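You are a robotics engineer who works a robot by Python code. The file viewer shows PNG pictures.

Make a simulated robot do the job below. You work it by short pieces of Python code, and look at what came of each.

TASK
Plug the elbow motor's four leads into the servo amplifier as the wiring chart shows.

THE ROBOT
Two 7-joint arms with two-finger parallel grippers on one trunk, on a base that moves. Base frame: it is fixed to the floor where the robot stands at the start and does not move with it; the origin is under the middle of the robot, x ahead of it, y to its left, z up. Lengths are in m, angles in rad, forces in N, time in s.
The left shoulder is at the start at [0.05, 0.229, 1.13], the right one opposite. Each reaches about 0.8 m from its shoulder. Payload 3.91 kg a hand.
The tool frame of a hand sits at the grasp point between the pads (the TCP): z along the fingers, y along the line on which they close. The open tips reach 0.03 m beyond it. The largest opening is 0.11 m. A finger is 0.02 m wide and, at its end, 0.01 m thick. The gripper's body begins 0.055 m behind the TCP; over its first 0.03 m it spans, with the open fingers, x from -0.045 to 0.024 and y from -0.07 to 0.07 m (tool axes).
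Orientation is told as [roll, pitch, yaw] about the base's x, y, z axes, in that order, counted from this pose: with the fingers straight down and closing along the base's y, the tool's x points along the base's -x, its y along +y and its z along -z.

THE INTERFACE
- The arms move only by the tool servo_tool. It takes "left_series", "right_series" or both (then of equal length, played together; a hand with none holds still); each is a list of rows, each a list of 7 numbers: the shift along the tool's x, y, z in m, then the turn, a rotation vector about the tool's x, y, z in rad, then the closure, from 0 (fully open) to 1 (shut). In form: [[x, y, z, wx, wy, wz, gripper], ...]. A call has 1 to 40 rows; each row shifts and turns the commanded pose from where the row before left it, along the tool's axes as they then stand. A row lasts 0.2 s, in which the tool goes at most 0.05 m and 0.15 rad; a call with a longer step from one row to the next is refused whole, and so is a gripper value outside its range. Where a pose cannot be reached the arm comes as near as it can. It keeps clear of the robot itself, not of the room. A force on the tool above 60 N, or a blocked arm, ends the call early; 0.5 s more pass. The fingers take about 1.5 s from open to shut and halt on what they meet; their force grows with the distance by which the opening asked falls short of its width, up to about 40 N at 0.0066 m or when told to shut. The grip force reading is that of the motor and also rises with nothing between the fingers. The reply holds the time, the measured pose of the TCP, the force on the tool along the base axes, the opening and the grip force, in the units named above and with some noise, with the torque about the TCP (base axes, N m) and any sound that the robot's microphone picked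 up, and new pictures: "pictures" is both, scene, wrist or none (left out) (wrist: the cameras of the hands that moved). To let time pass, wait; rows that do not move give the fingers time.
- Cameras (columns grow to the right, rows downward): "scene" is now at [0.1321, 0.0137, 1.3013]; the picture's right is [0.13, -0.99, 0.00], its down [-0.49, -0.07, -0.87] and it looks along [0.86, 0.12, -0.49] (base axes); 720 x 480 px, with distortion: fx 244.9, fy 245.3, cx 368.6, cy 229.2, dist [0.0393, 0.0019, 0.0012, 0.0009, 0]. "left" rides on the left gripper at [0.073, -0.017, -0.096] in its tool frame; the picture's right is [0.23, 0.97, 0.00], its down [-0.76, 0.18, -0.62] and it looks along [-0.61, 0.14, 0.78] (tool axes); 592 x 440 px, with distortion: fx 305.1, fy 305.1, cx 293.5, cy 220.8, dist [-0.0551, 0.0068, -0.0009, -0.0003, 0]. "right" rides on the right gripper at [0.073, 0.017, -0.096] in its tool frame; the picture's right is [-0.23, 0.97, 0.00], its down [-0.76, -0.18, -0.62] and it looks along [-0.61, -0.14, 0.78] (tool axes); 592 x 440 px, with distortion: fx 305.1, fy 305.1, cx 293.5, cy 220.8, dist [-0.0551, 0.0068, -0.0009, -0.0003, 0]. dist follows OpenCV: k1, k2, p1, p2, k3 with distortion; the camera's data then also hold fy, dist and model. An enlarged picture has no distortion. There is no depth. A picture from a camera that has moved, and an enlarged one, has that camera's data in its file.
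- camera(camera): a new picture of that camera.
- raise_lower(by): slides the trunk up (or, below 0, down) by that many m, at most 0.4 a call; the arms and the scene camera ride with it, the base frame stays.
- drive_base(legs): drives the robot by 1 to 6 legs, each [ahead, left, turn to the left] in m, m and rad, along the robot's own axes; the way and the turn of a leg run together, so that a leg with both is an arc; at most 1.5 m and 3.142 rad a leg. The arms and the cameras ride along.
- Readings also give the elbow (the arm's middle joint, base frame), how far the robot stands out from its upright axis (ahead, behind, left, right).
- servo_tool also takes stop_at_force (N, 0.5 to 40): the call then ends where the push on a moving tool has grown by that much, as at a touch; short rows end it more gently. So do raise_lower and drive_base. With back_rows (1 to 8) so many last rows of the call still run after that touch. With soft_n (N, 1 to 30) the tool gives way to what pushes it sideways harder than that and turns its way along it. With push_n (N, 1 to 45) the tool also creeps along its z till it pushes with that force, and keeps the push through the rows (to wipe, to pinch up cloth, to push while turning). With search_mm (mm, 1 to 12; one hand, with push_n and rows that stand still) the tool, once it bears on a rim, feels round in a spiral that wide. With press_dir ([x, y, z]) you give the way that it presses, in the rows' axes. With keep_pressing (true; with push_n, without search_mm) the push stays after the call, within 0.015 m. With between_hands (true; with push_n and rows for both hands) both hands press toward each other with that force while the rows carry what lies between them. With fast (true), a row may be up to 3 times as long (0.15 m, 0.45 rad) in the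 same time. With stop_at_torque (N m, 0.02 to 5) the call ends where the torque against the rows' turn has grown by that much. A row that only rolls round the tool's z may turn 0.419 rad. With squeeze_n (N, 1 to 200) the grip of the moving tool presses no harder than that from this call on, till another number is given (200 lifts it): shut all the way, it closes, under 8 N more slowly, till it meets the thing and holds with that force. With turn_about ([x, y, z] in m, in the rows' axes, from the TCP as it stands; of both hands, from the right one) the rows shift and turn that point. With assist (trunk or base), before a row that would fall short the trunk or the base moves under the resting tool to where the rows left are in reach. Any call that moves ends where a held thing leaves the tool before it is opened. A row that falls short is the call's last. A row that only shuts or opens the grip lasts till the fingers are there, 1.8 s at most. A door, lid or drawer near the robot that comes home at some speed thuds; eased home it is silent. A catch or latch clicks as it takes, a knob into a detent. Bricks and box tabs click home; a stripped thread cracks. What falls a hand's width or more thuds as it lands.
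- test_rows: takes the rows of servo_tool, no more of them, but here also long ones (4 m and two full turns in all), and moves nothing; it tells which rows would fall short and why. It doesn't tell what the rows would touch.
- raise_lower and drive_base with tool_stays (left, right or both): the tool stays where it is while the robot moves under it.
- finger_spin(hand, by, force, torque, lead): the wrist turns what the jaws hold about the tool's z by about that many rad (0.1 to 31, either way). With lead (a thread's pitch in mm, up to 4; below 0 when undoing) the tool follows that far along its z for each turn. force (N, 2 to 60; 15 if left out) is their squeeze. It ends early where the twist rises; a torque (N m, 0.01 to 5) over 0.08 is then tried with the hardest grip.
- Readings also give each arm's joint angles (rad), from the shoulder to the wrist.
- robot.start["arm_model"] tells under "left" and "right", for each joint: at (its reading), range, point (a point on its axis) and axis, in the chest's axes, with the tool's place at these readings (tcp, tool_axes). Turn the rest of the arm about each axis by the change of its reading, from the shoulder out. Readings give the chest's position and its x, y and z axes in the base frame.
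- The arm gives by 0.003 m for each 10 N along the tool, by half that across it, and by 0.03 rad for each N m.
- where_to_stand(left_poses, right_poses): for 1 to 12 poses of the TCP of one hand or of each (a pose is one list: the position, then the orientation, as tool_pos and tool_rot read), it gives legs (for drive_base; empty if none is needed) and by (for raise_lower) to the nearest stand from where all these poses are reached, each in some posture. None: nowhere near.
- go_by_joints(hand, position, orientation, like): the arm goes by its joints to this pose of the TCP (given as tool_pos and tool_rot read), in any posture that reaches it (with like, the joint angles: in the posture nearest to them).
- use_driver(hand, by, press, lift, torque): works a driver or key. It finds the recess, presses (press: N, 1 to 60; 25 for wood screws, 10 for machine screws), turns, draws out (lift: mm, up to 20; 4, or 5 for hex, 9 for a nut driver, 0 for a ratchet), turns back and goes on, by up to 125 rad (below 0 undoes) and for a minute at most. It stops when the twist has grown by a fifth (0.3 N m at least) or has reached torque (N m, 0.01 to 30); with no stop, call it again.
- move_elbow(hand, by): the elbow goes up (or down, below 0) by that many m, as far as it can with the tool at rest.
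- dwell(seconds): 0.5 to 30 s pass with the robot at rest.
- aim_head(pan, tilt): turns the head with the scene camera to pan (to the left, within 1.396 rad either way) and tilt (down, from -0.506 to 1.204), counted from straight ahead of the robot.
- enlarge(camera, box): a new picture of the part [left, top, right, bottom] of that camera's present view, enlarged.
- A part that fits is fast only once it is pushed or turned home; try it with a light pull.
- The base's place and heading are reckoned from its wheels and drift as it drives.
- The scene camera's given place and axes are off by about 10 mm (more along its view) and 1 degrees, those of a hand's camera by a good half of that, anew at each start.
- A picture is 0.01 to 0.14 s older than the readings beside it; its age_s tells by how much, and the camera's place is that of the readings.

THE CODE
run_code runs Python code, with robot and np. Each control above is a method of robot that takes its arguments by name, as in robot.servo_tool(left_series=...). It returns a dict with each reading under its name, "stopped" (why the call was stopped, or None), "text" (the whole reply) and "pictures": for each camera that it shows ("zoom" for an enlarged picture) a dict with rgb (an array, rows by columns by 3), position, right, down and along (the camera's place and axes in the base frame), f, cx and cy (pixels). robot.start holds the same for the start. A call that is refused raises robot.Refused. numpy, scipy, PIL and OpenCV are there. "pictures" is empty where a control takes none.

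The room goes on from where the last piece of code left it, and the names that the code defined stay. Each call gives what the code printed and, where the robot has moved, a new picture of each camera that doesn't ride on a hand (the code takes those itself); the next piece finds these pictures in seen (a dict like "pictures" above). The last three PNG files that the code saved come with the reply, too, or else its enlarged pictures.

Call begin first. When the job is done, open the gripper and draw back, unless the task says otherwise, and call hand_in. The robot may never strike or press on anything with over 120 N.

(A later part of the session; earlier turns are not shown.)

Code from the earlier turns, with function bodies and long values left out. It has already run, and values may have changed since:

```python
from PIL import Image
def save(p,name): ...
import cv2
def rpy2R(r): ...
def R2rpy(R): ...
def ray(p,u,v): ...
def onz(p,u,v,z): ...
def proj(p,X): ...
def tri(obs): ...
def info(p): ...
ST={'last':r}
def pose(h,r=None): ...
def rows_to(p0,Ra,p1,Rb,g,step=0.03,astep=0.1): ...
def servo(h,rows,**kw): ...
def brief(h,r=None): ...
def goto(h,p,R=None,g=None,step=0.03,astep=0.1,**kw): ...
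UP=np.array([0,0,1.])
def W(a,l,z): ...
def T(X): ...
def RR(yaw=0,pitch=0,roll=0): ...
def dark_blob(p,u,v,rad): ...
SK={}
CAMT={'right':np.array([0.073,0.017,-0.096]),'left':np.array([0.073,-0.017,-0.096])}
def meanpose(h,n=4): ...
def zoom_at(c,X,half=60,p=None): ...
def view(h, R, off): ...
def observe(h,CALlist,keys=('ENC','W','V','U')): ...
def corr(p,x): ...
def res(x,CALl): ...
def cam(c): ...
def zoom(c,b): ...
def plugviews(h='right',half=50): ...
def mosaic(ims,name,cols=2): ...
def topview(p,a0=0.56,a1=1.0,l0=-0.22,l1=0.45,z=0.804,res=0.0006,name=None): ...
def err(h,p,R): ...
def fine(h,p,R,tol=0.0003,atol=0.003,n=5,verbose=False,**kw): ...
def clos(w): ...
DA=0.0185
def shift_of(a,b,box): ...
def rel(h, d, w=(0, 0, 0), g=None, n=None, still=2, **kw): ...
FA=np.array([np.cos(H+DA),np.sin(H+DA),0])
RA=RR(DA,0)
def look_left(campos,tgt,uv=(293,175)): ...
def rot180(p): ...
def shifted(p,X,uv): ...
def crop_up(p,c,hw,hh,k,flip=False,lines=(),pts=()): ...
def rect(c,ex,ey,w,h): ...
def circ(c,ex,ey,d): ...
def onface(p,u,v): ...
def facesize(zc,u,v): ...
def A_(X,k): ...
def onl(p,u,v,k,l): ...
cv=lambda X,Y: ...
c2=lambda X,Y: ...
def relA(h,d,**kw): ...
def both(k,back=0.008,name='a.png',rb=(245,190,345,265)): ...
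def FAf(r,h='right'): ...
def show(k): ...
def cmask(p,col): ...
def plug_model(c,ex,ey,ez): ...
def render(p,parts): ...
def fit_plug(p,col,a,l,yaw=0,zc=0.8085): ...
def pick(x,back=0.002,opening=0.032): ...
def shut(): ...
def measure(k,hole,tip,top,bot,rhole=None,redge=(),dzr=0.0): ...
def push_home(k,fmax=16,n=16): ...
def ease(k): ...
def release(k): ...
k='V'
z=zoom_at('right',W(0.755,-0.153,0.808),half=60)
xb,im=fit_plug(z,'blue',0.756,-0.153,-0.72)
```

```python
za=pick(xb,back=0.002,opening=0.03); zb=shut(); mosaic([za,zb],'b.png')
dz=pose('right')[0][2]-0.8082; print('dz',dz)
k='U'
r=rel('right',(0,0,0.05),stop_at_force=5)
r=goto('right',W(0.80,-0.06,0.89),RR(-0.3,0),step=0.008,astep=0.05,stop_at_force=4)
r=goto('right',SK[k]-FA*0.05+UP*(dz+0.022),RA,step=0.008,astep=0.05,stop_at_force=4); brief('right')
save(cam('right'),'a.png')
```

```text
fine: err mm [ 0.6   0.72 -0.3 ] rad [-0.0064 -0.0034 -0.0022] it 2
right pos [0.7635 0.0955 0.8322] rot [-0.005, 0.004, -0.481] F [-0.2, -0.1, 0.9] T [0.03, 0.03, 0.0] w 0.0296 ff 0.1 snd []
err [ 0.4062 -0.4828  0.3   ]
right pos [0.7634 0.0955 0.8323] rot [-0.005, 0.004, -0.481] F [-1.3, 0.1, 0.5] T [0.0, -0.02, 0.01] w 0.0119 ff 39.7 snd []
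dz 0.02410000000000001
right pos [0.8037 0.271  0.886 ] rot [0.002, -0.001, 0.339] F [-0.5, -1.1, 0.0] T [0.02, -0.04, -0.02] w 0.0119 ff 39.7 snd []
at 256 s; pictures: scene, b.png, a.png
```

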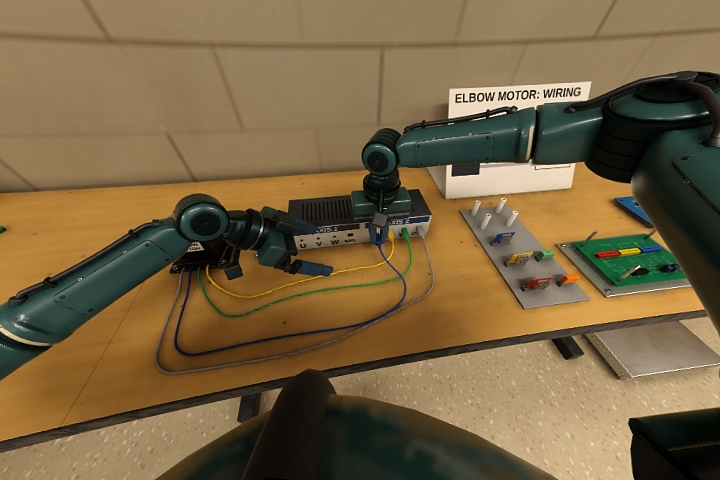

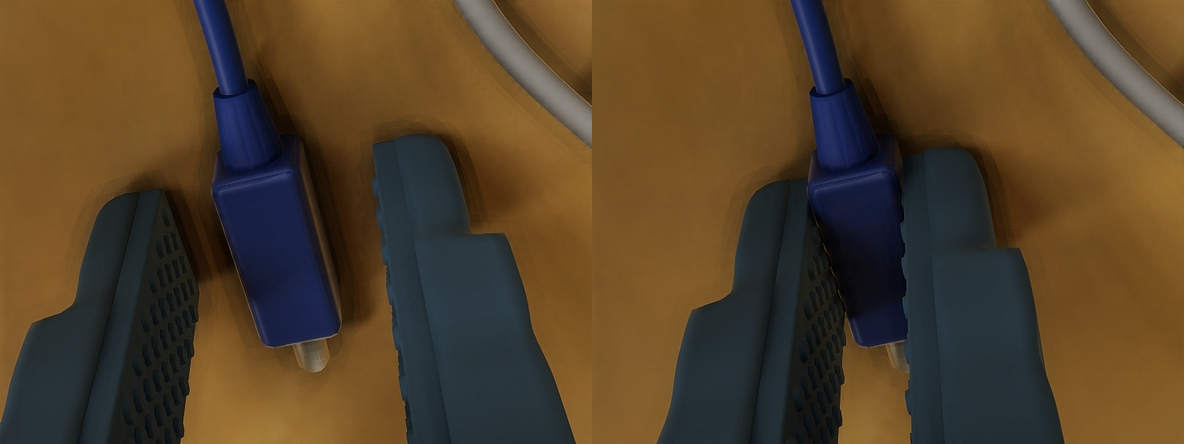

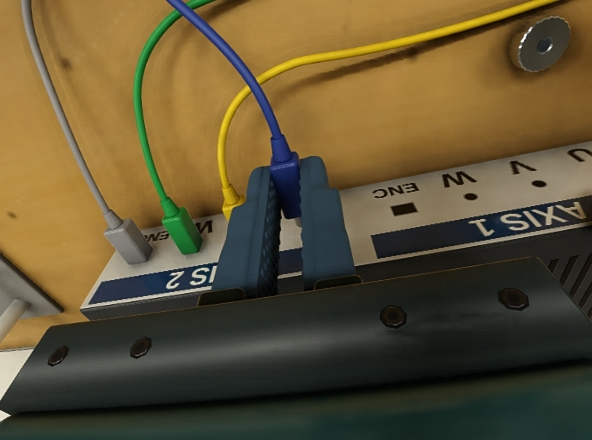

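```python
r=goto('right',SK[k]-FA*0.040+UP*dz,RA,step=0.005,stop_at_force=4)
Ppre=SK[k]-FA*(0.026+0.006)+UP*dz
r=goto('right',Ppre,RA,step=0.004,stop_at_force=4); fine('right',Ppre,RA,tol=0.002,atol=0.007,n=2); show(k)
zl,zr,cvl,cvr=both(k)
```

```text
fine: err mm [ 1.72  0.36 -0.32] rad [-0.002   0.001   0.0015] it 0
tcp [-33.72  -0.32  24.42] F [ 0.1 -0.8  0.4] rot [0.002, -0.001, 0.339] w 0.0119 []
at 259 s; pictures: scene, a.png
```

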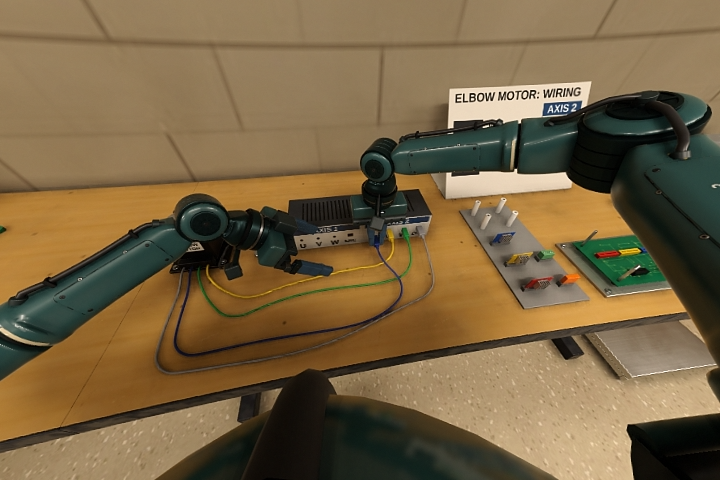

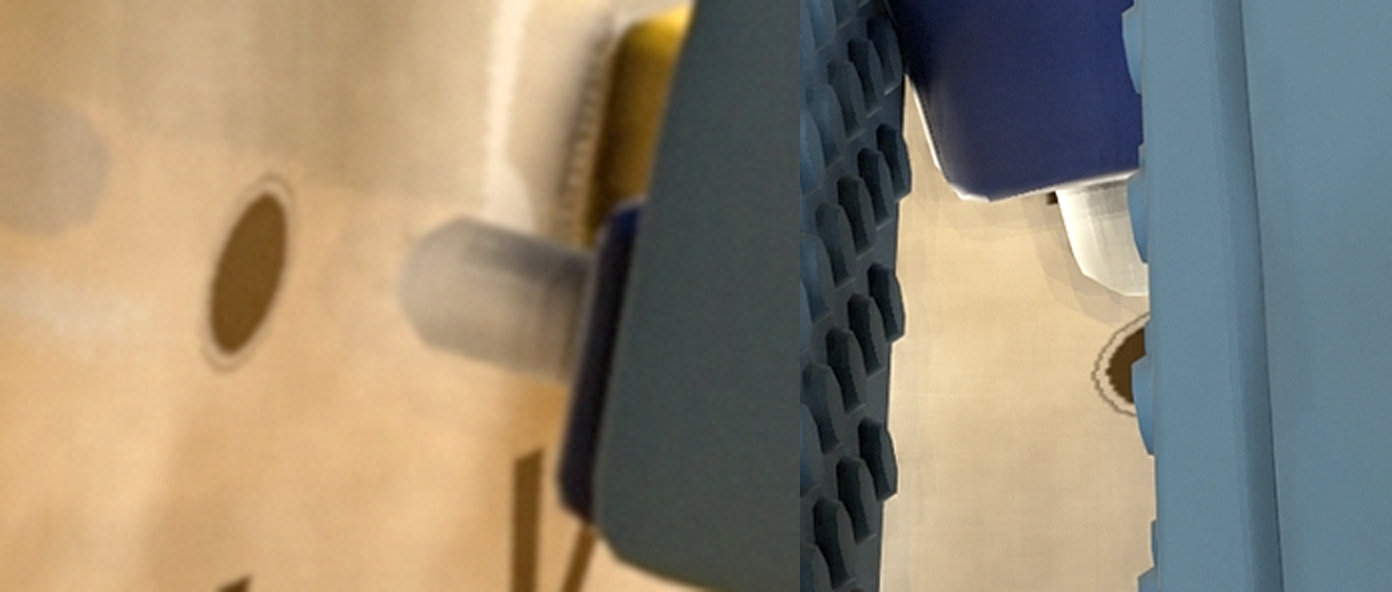

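```python
measure(k,(248,273),(398,282),(510,228),(483,360),(1106,374),[(1057,193),(1081,268)],0.001)
r=relA('right',(0.004,0.0,-0.0013),n=3,stop_at_force=3); show(k)
zl,zr,cvl,cvr=both(k)
```

```text
shiftL [ -3.9833 -35.4282]
tip [-6.45  0.    1.2 ]
top [-10.75   0.     4.41]
bot [-10.57   0.    -0.92]
shiftR [-4.1781  2.5505]
edge [-11.45  -2.87   1.  ]
edge [-7.14 -2.81  1.  ]
tcp [-29.58  -0.62  22.42] F [ 0.2 -0.7 -0.2] rot [0.002, -0.001, 0.339] w 0.0119 []
at 260 s; pictures: scene, a.png
```

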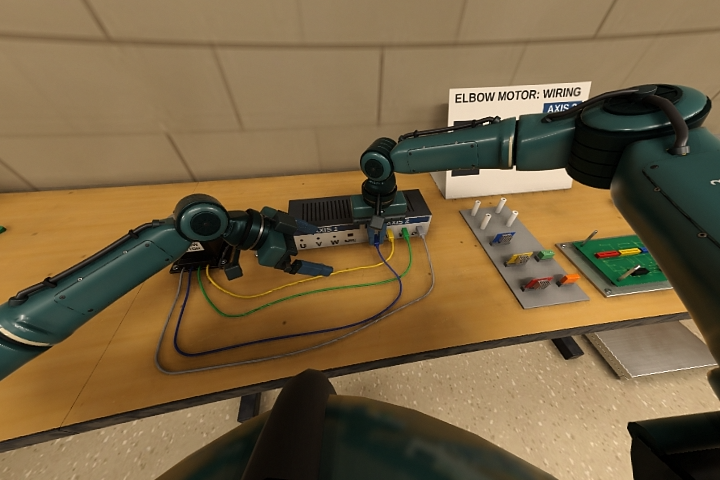

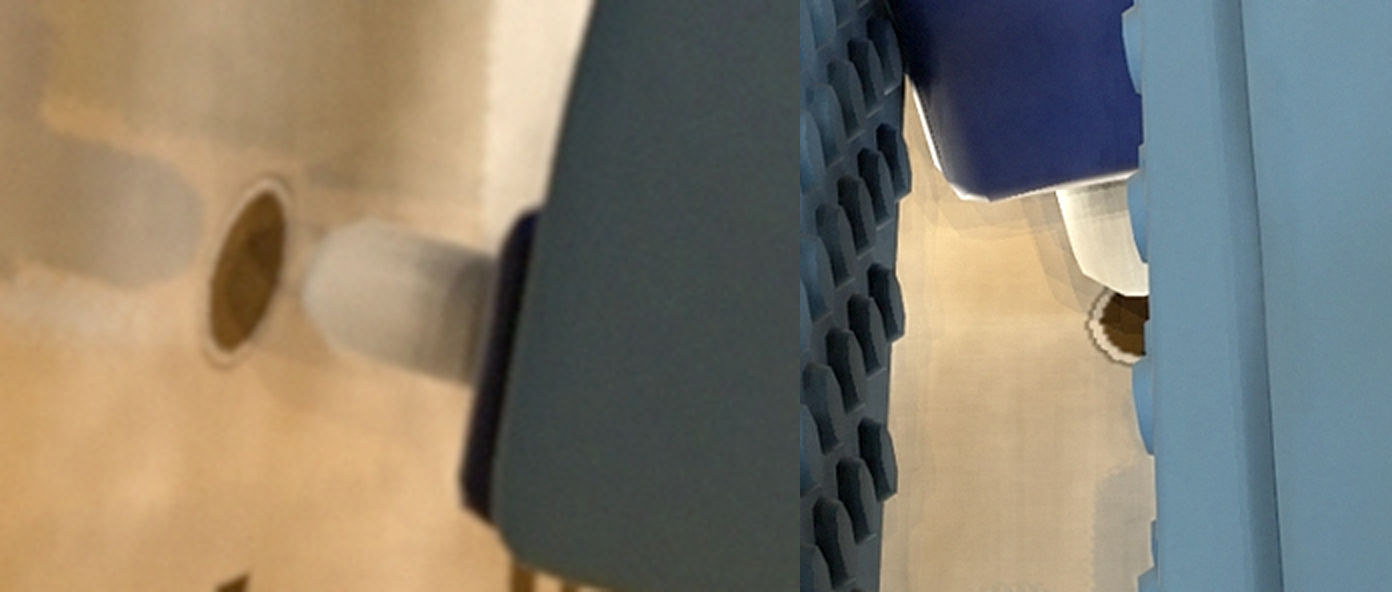

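```python
measure(k,(247,272),(302,285),(415,232),(388,364),(1102,325),[(1057,193),(1081,268)],0.0002)
r=relA('right',(0.002,0.0005,-0.0002),n=2,stop_at_force=4); show(k)
for i in range(3):
    r=relA('right',(0.0015,0,0),n=2,stop_at_force=5); show(k)
    if r['stopped']: break
zl,zr,cvl,cvr=both(k)
```

```text
shiftL [ -4.1351 -35.2316]
tip [-2.44  0.    0.03]
top [-6.84 -0.    3.24]
bot [-6.65 -0.   -2.12]
shiftR [-7.3326 -2.9884]
edge [-7.94 -3.47  0.2 ]
edge [-3.62 -3.42  0.2 ]
tcp [-26.11   0.8   22.52] F [0.5 0.7 0. ] rot [0.002, -0.001, 0.339] w 0.0119 []
tcp [-26.05   0.67  22.62] F [-0.1 -0.8  0.1] rot [0.002, -0.001, 0.339] w 0.0119 []
tcp [-24.85   0.46  23.02] F [-1.9 -2.8  1.5] rot [-0.002, 0.002, 0.34] w 0.0119 []
tcp [-23.22  -0.33  22.32] F [-3.7 -3.3  1.5] rot [-0.002, 0.004, 0.34] w 0.0119 []
at 264 s; pictures: scene, a.png
```

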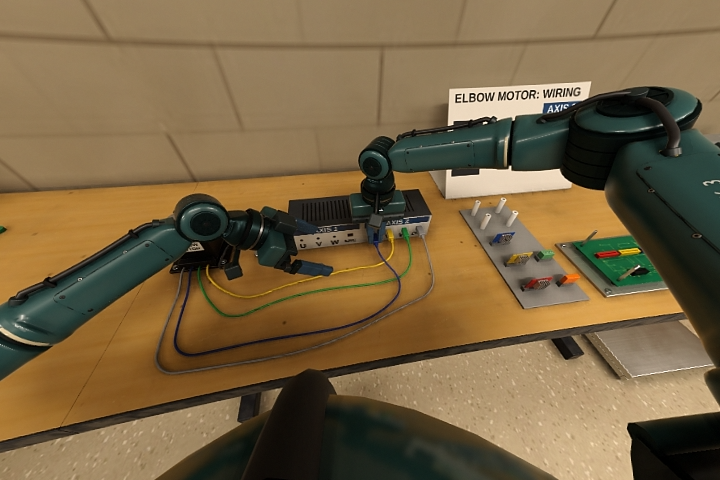

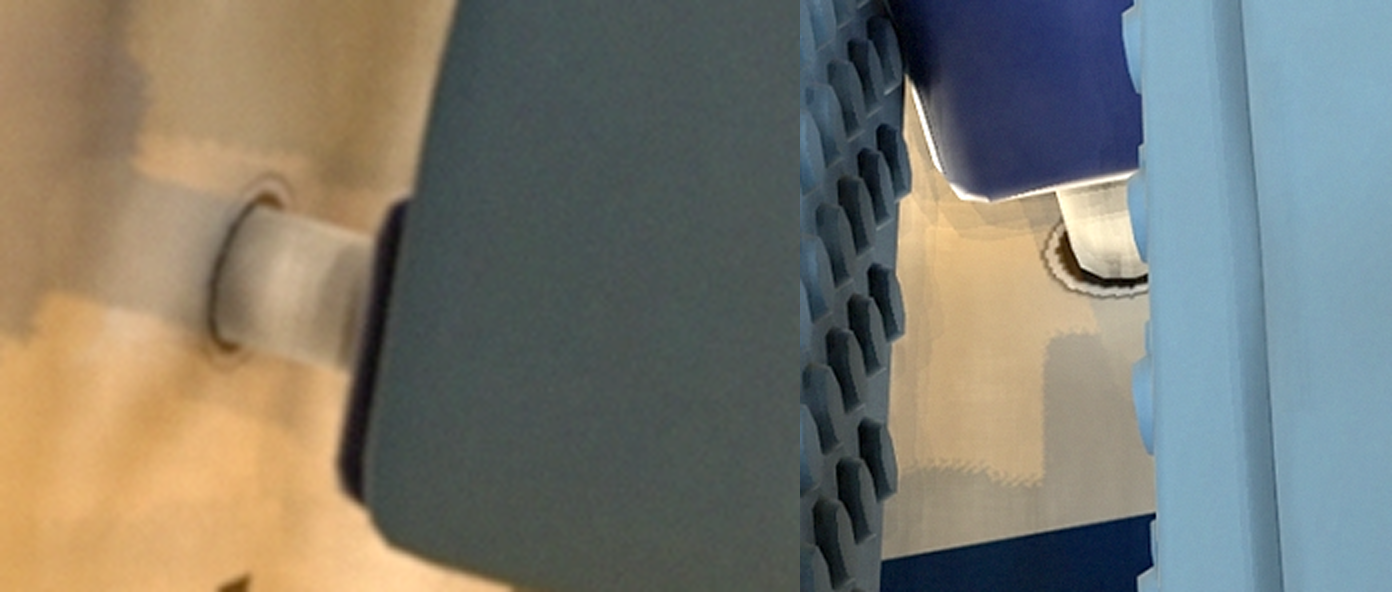

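```python
push_home(k,fmax=17)
zl,zr,cvl,cvr=both(k,name='b.png')
```

```text
tcp [-23.07  -0.49  22.32] F [-2.9 -1.8  0.9] rot [0.0, 0.003, 0.34] w 0.0119 []
tcp [-22.72  -0.72  22.62] F [-5.4 -2.4  1.2] rot [-0.001, 0.006, 0.339] w 0.0119 []
tcp [-22.22  -0.79  22.62] F [-7.  -0.2  2.4] rot [-0.001, 0.009, 0.342] w 0.0119 []
tcp [-22.79  -0.91  22.52] F [-8.  -0.4  1.3] rot [-0.001, 0.011, 0.344] w 0.0119 []
tcp [-22.57  -0.88  22.62] F [-9.8 -0.4  0.7] rot [-0.001, 0.017, 0.343] w 0.0119 []
tcp [-20.09  -0.48  22.82] F [-12.5  -2.    0.2] rot [-0.006, 0.016, 0.342] w 0.0119 []
tcp [-16.79  -1.34  22.42] F [-9.  -0.8  1.7] rot [-0.002, 0.011, 0.34] w 0.0119 ['heard: snap']
tcp [-16.34  -1.28  22.42] F [-9.3 -1.8  1.3] rot [-0.002, 0.012, 0.34] w 0.0119 []
tcp [-14.7    0.36  22.72] F [-15.3  -1.7   1.4] rot [-0.005, 0.017, 0.345] w 0.0119 []
tcp [-14.7    0.36  22.82] F [-15.9  -1.3   2. ] rot [-0.005, 0.02, 0.343] w 0.0119 []
tcp [-14.61   0.33  22.82] F [-17.9  -1.8   0.3] rot [-0.006, 0.022, 0.347] w 0.0119 []
at 275 s; pictures: scene, b.png
```

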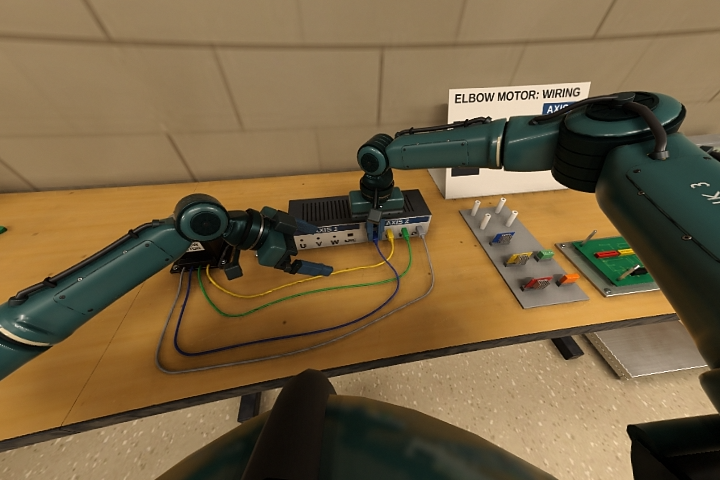

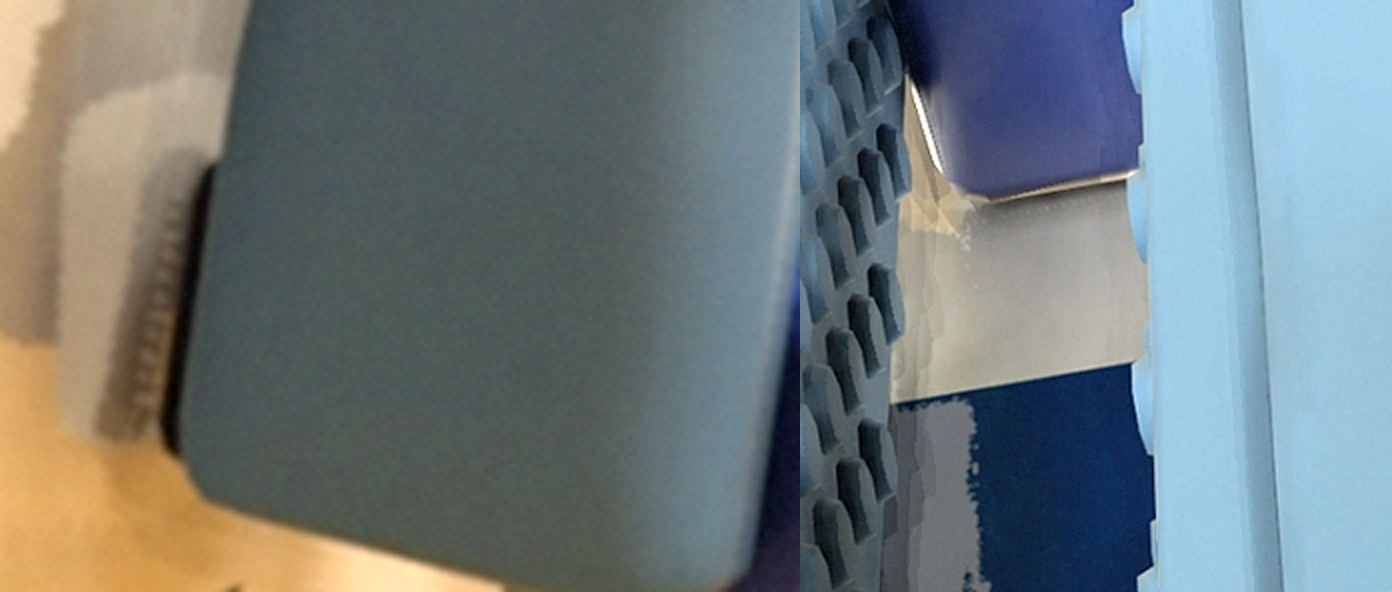

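```python
ease(k); release(k)
r=goto('right',W(0.87,-0.04,0.96),RR(DA,0),g=0.0)
Rv=RR(DA,0.5); Pv=W(0.893,-0.07,1.07)-Rv@CAMT['right']; print(T(Pv))
print(robot.test_rows(right_series=rows_to(*pose('right'),Pv,Rv,0.0))['text'])
r=goto('right',Pv,Rv,stop_at_force=5); ST['last']=robot.dwell(seconds=1.0); brief('right')
p=cam('right'); save(p,'b.png')
z=zoom_at('right',W(0.885,-0.055,0.84),half=115,p=p); Image.fromarray(cv2.resize(np.ascontiguousarray(rot180(z)),None,fx=2,fy=2,interpolation=cv2.INTER_CUBIC)).save('c.png')
```

```text
tcp [-15.08   0.18  22.42] F [ 2.1  2.  -1.4] rot [0.001, 0.003, 0.343] w 0.0119 []
tcp [-16.31   0.3   24.52] F [ 0.2 -0.1 -0.7] rot [0.003, 0.0, 0.344] w 0.0218 []
tcp [-21.27  -0.81  74.22] F [0.8 0.1 0.5] rot [0.003, 0.001, 0.344] w 0.0218 []
[ 0.9114 -0.0867  0.9508]
every row is in reach
right pos [0.8919 0.2071 0.9514] rot [-0.002, 0.499, 0.337] F [0.7, -0.2, -0.1] T [0.02, -0.01, -0.02] w 0.1098 ff 0.1 snd []
at 290 s; pictures: scene, a.png, b.png, c.png
```

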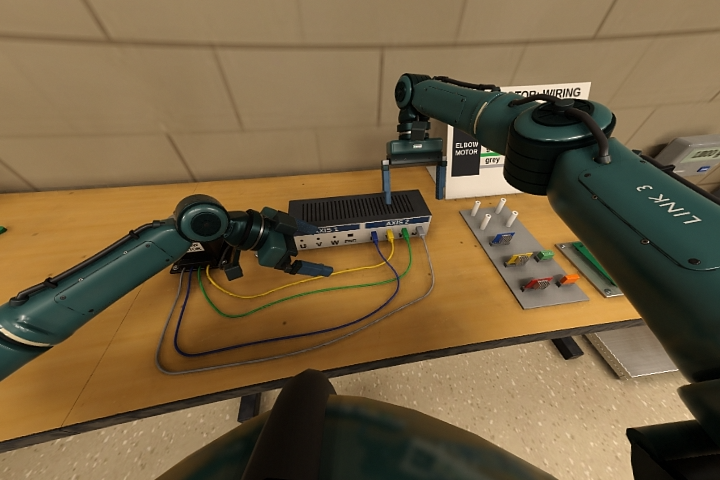

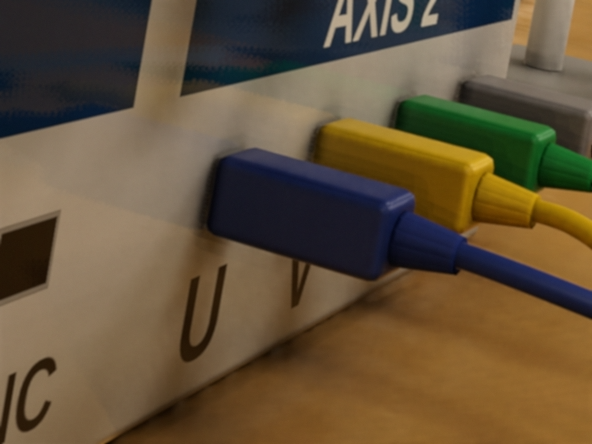

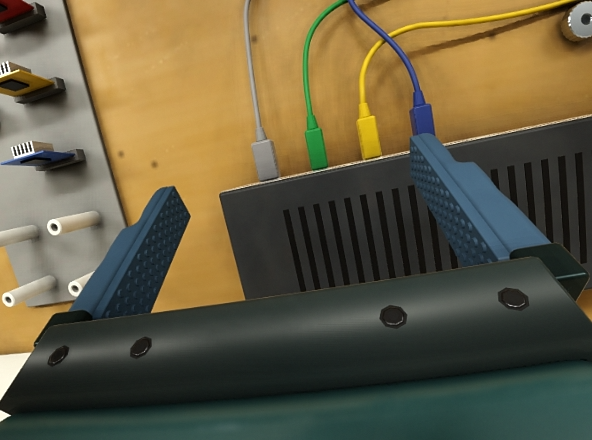

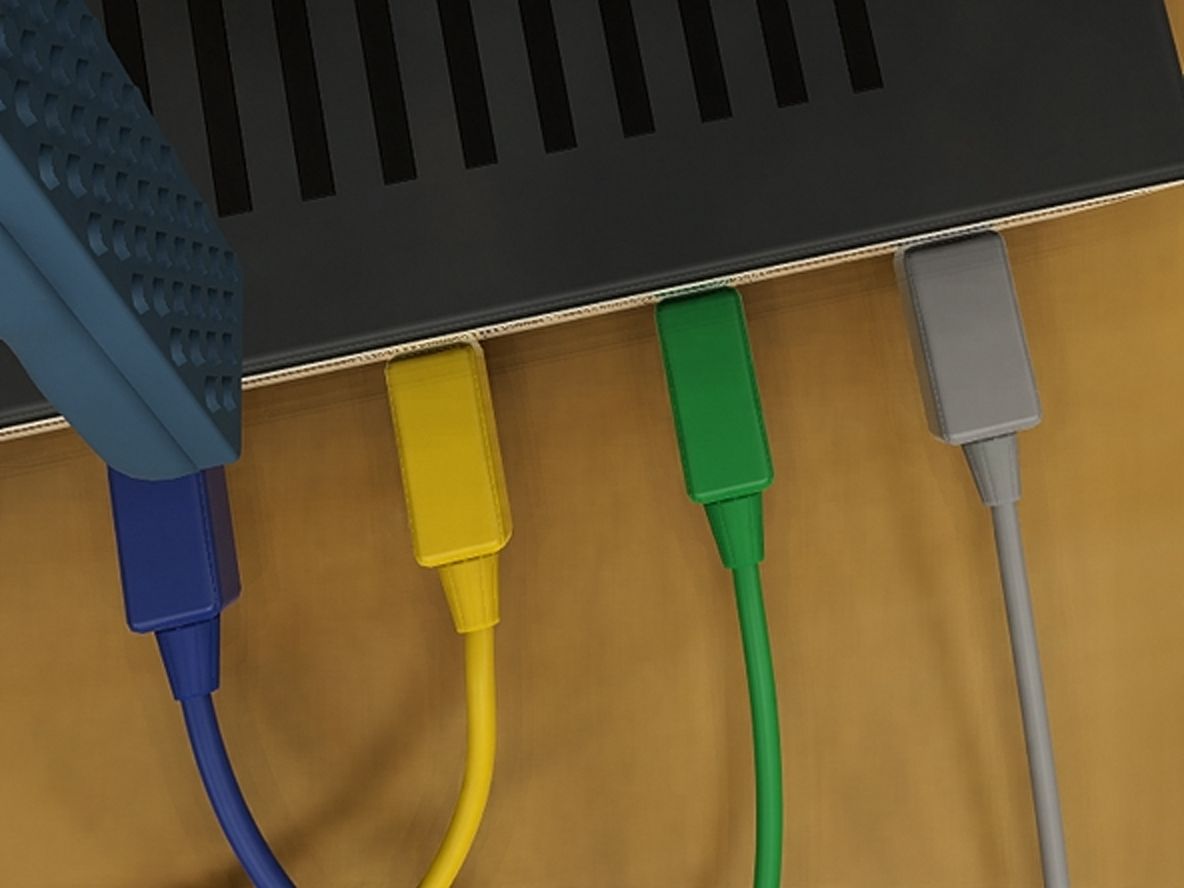

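```python
print('nut now',T(onz(p,581,19,0.813)))
r=goto('right',W(0.84,-0.12,1.03),RR(0,0.1),stop_at_force=6)
r=goto('right',W(0.70,-0.25,1.08),RR(0,0),stop_at_force=6); brief('right')
pl,Rl=pose('left')
r=goto('left',pl+UP*0.12,Rl,step=0.02,stop_at_force=6)
r=goto('left',W(0.70,0.40,1.10),RR(-0.6,-0.4),step=0.02,stop_at_force=6); brief('left')
r=robot.dwell(seconds=5); ST['last']=r
SZ2=zoom('scene',[135,175,475,400]); save(SZ2,'a.png')
save(zoom('scene',[345,195,445,275]),'b.png')
topview(SZ2,name='c.png');
```

```text
nut now [0.8276 0.1388 0.813 ]
right pos [ 0.742  -0.0154  1.0812] rot [0.002, -0.005, 0.321] F [-0.6, 0.0, 0.1] T [0.01, -0.01, -0.01] w 0.1098 ff 0.0 snd []
left pos [0.537  0.6009 1.1002] rot [0.001, -0.403, -0.279] F [-0.3, -0.3, -0.5] T [0.02, -0.02, 0.03] w 0.1099 ff 0.1 snd []
at 326 s; pictures: scene, a.png, b.png, c.png
```

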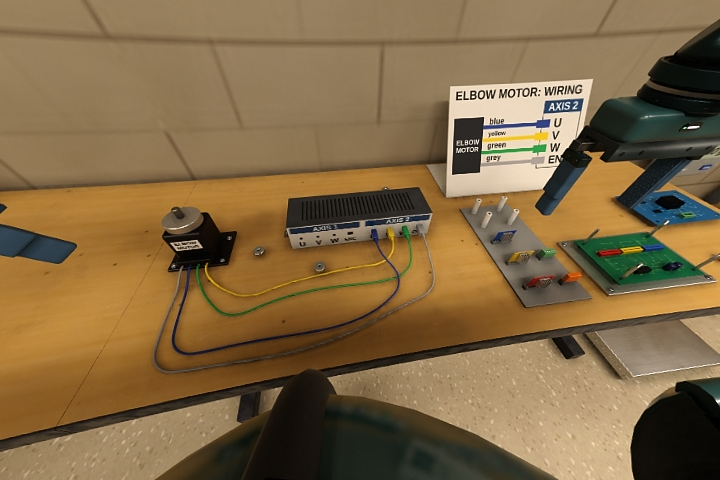

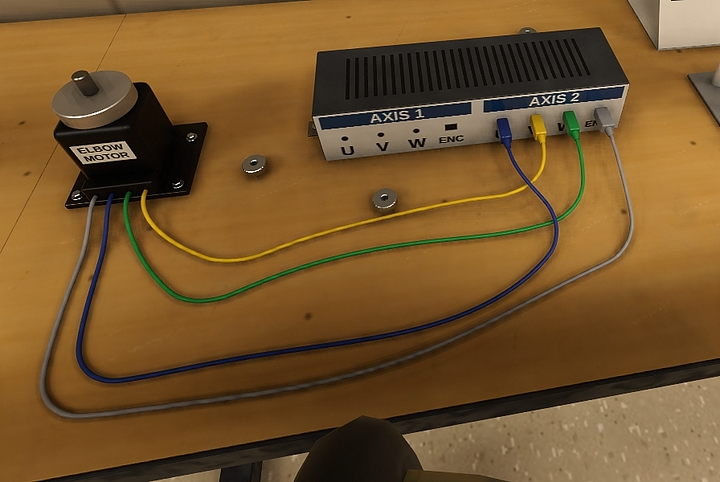

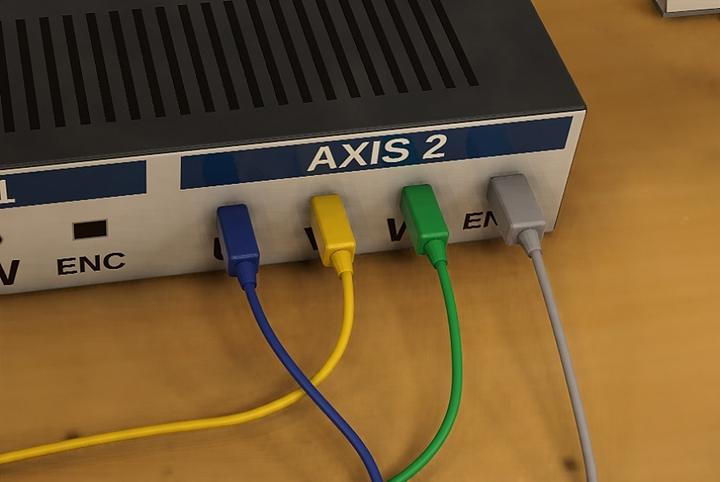

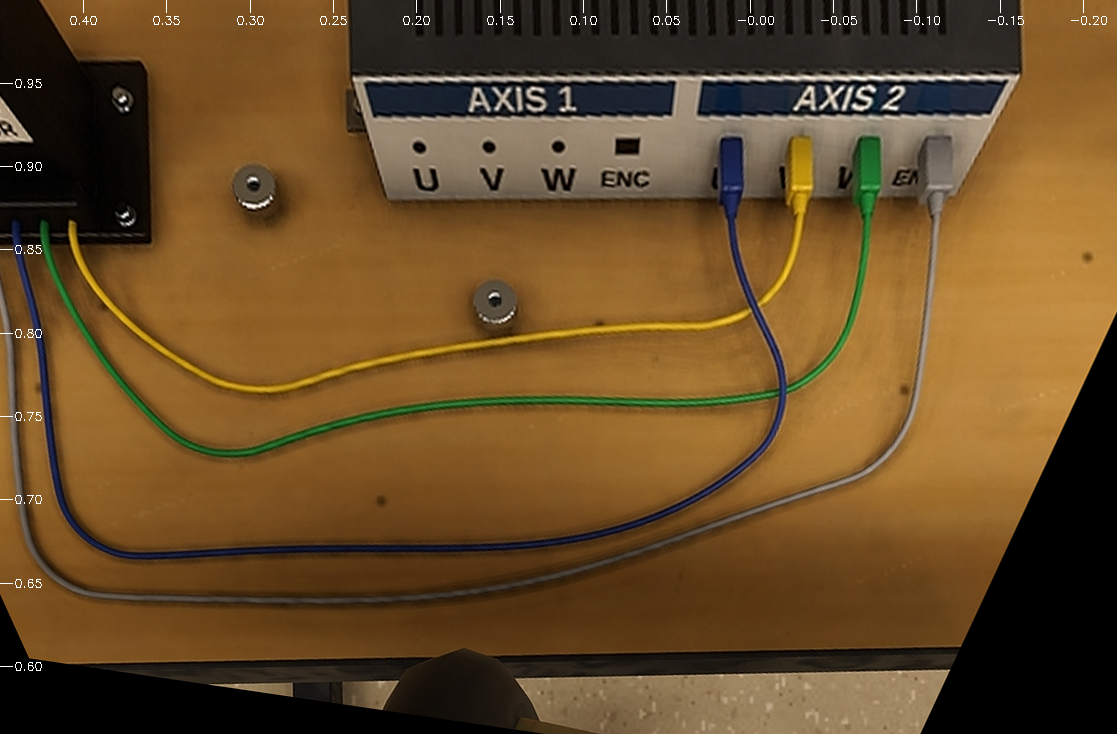

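Request:
hand_in()

```text
Handed in.
```

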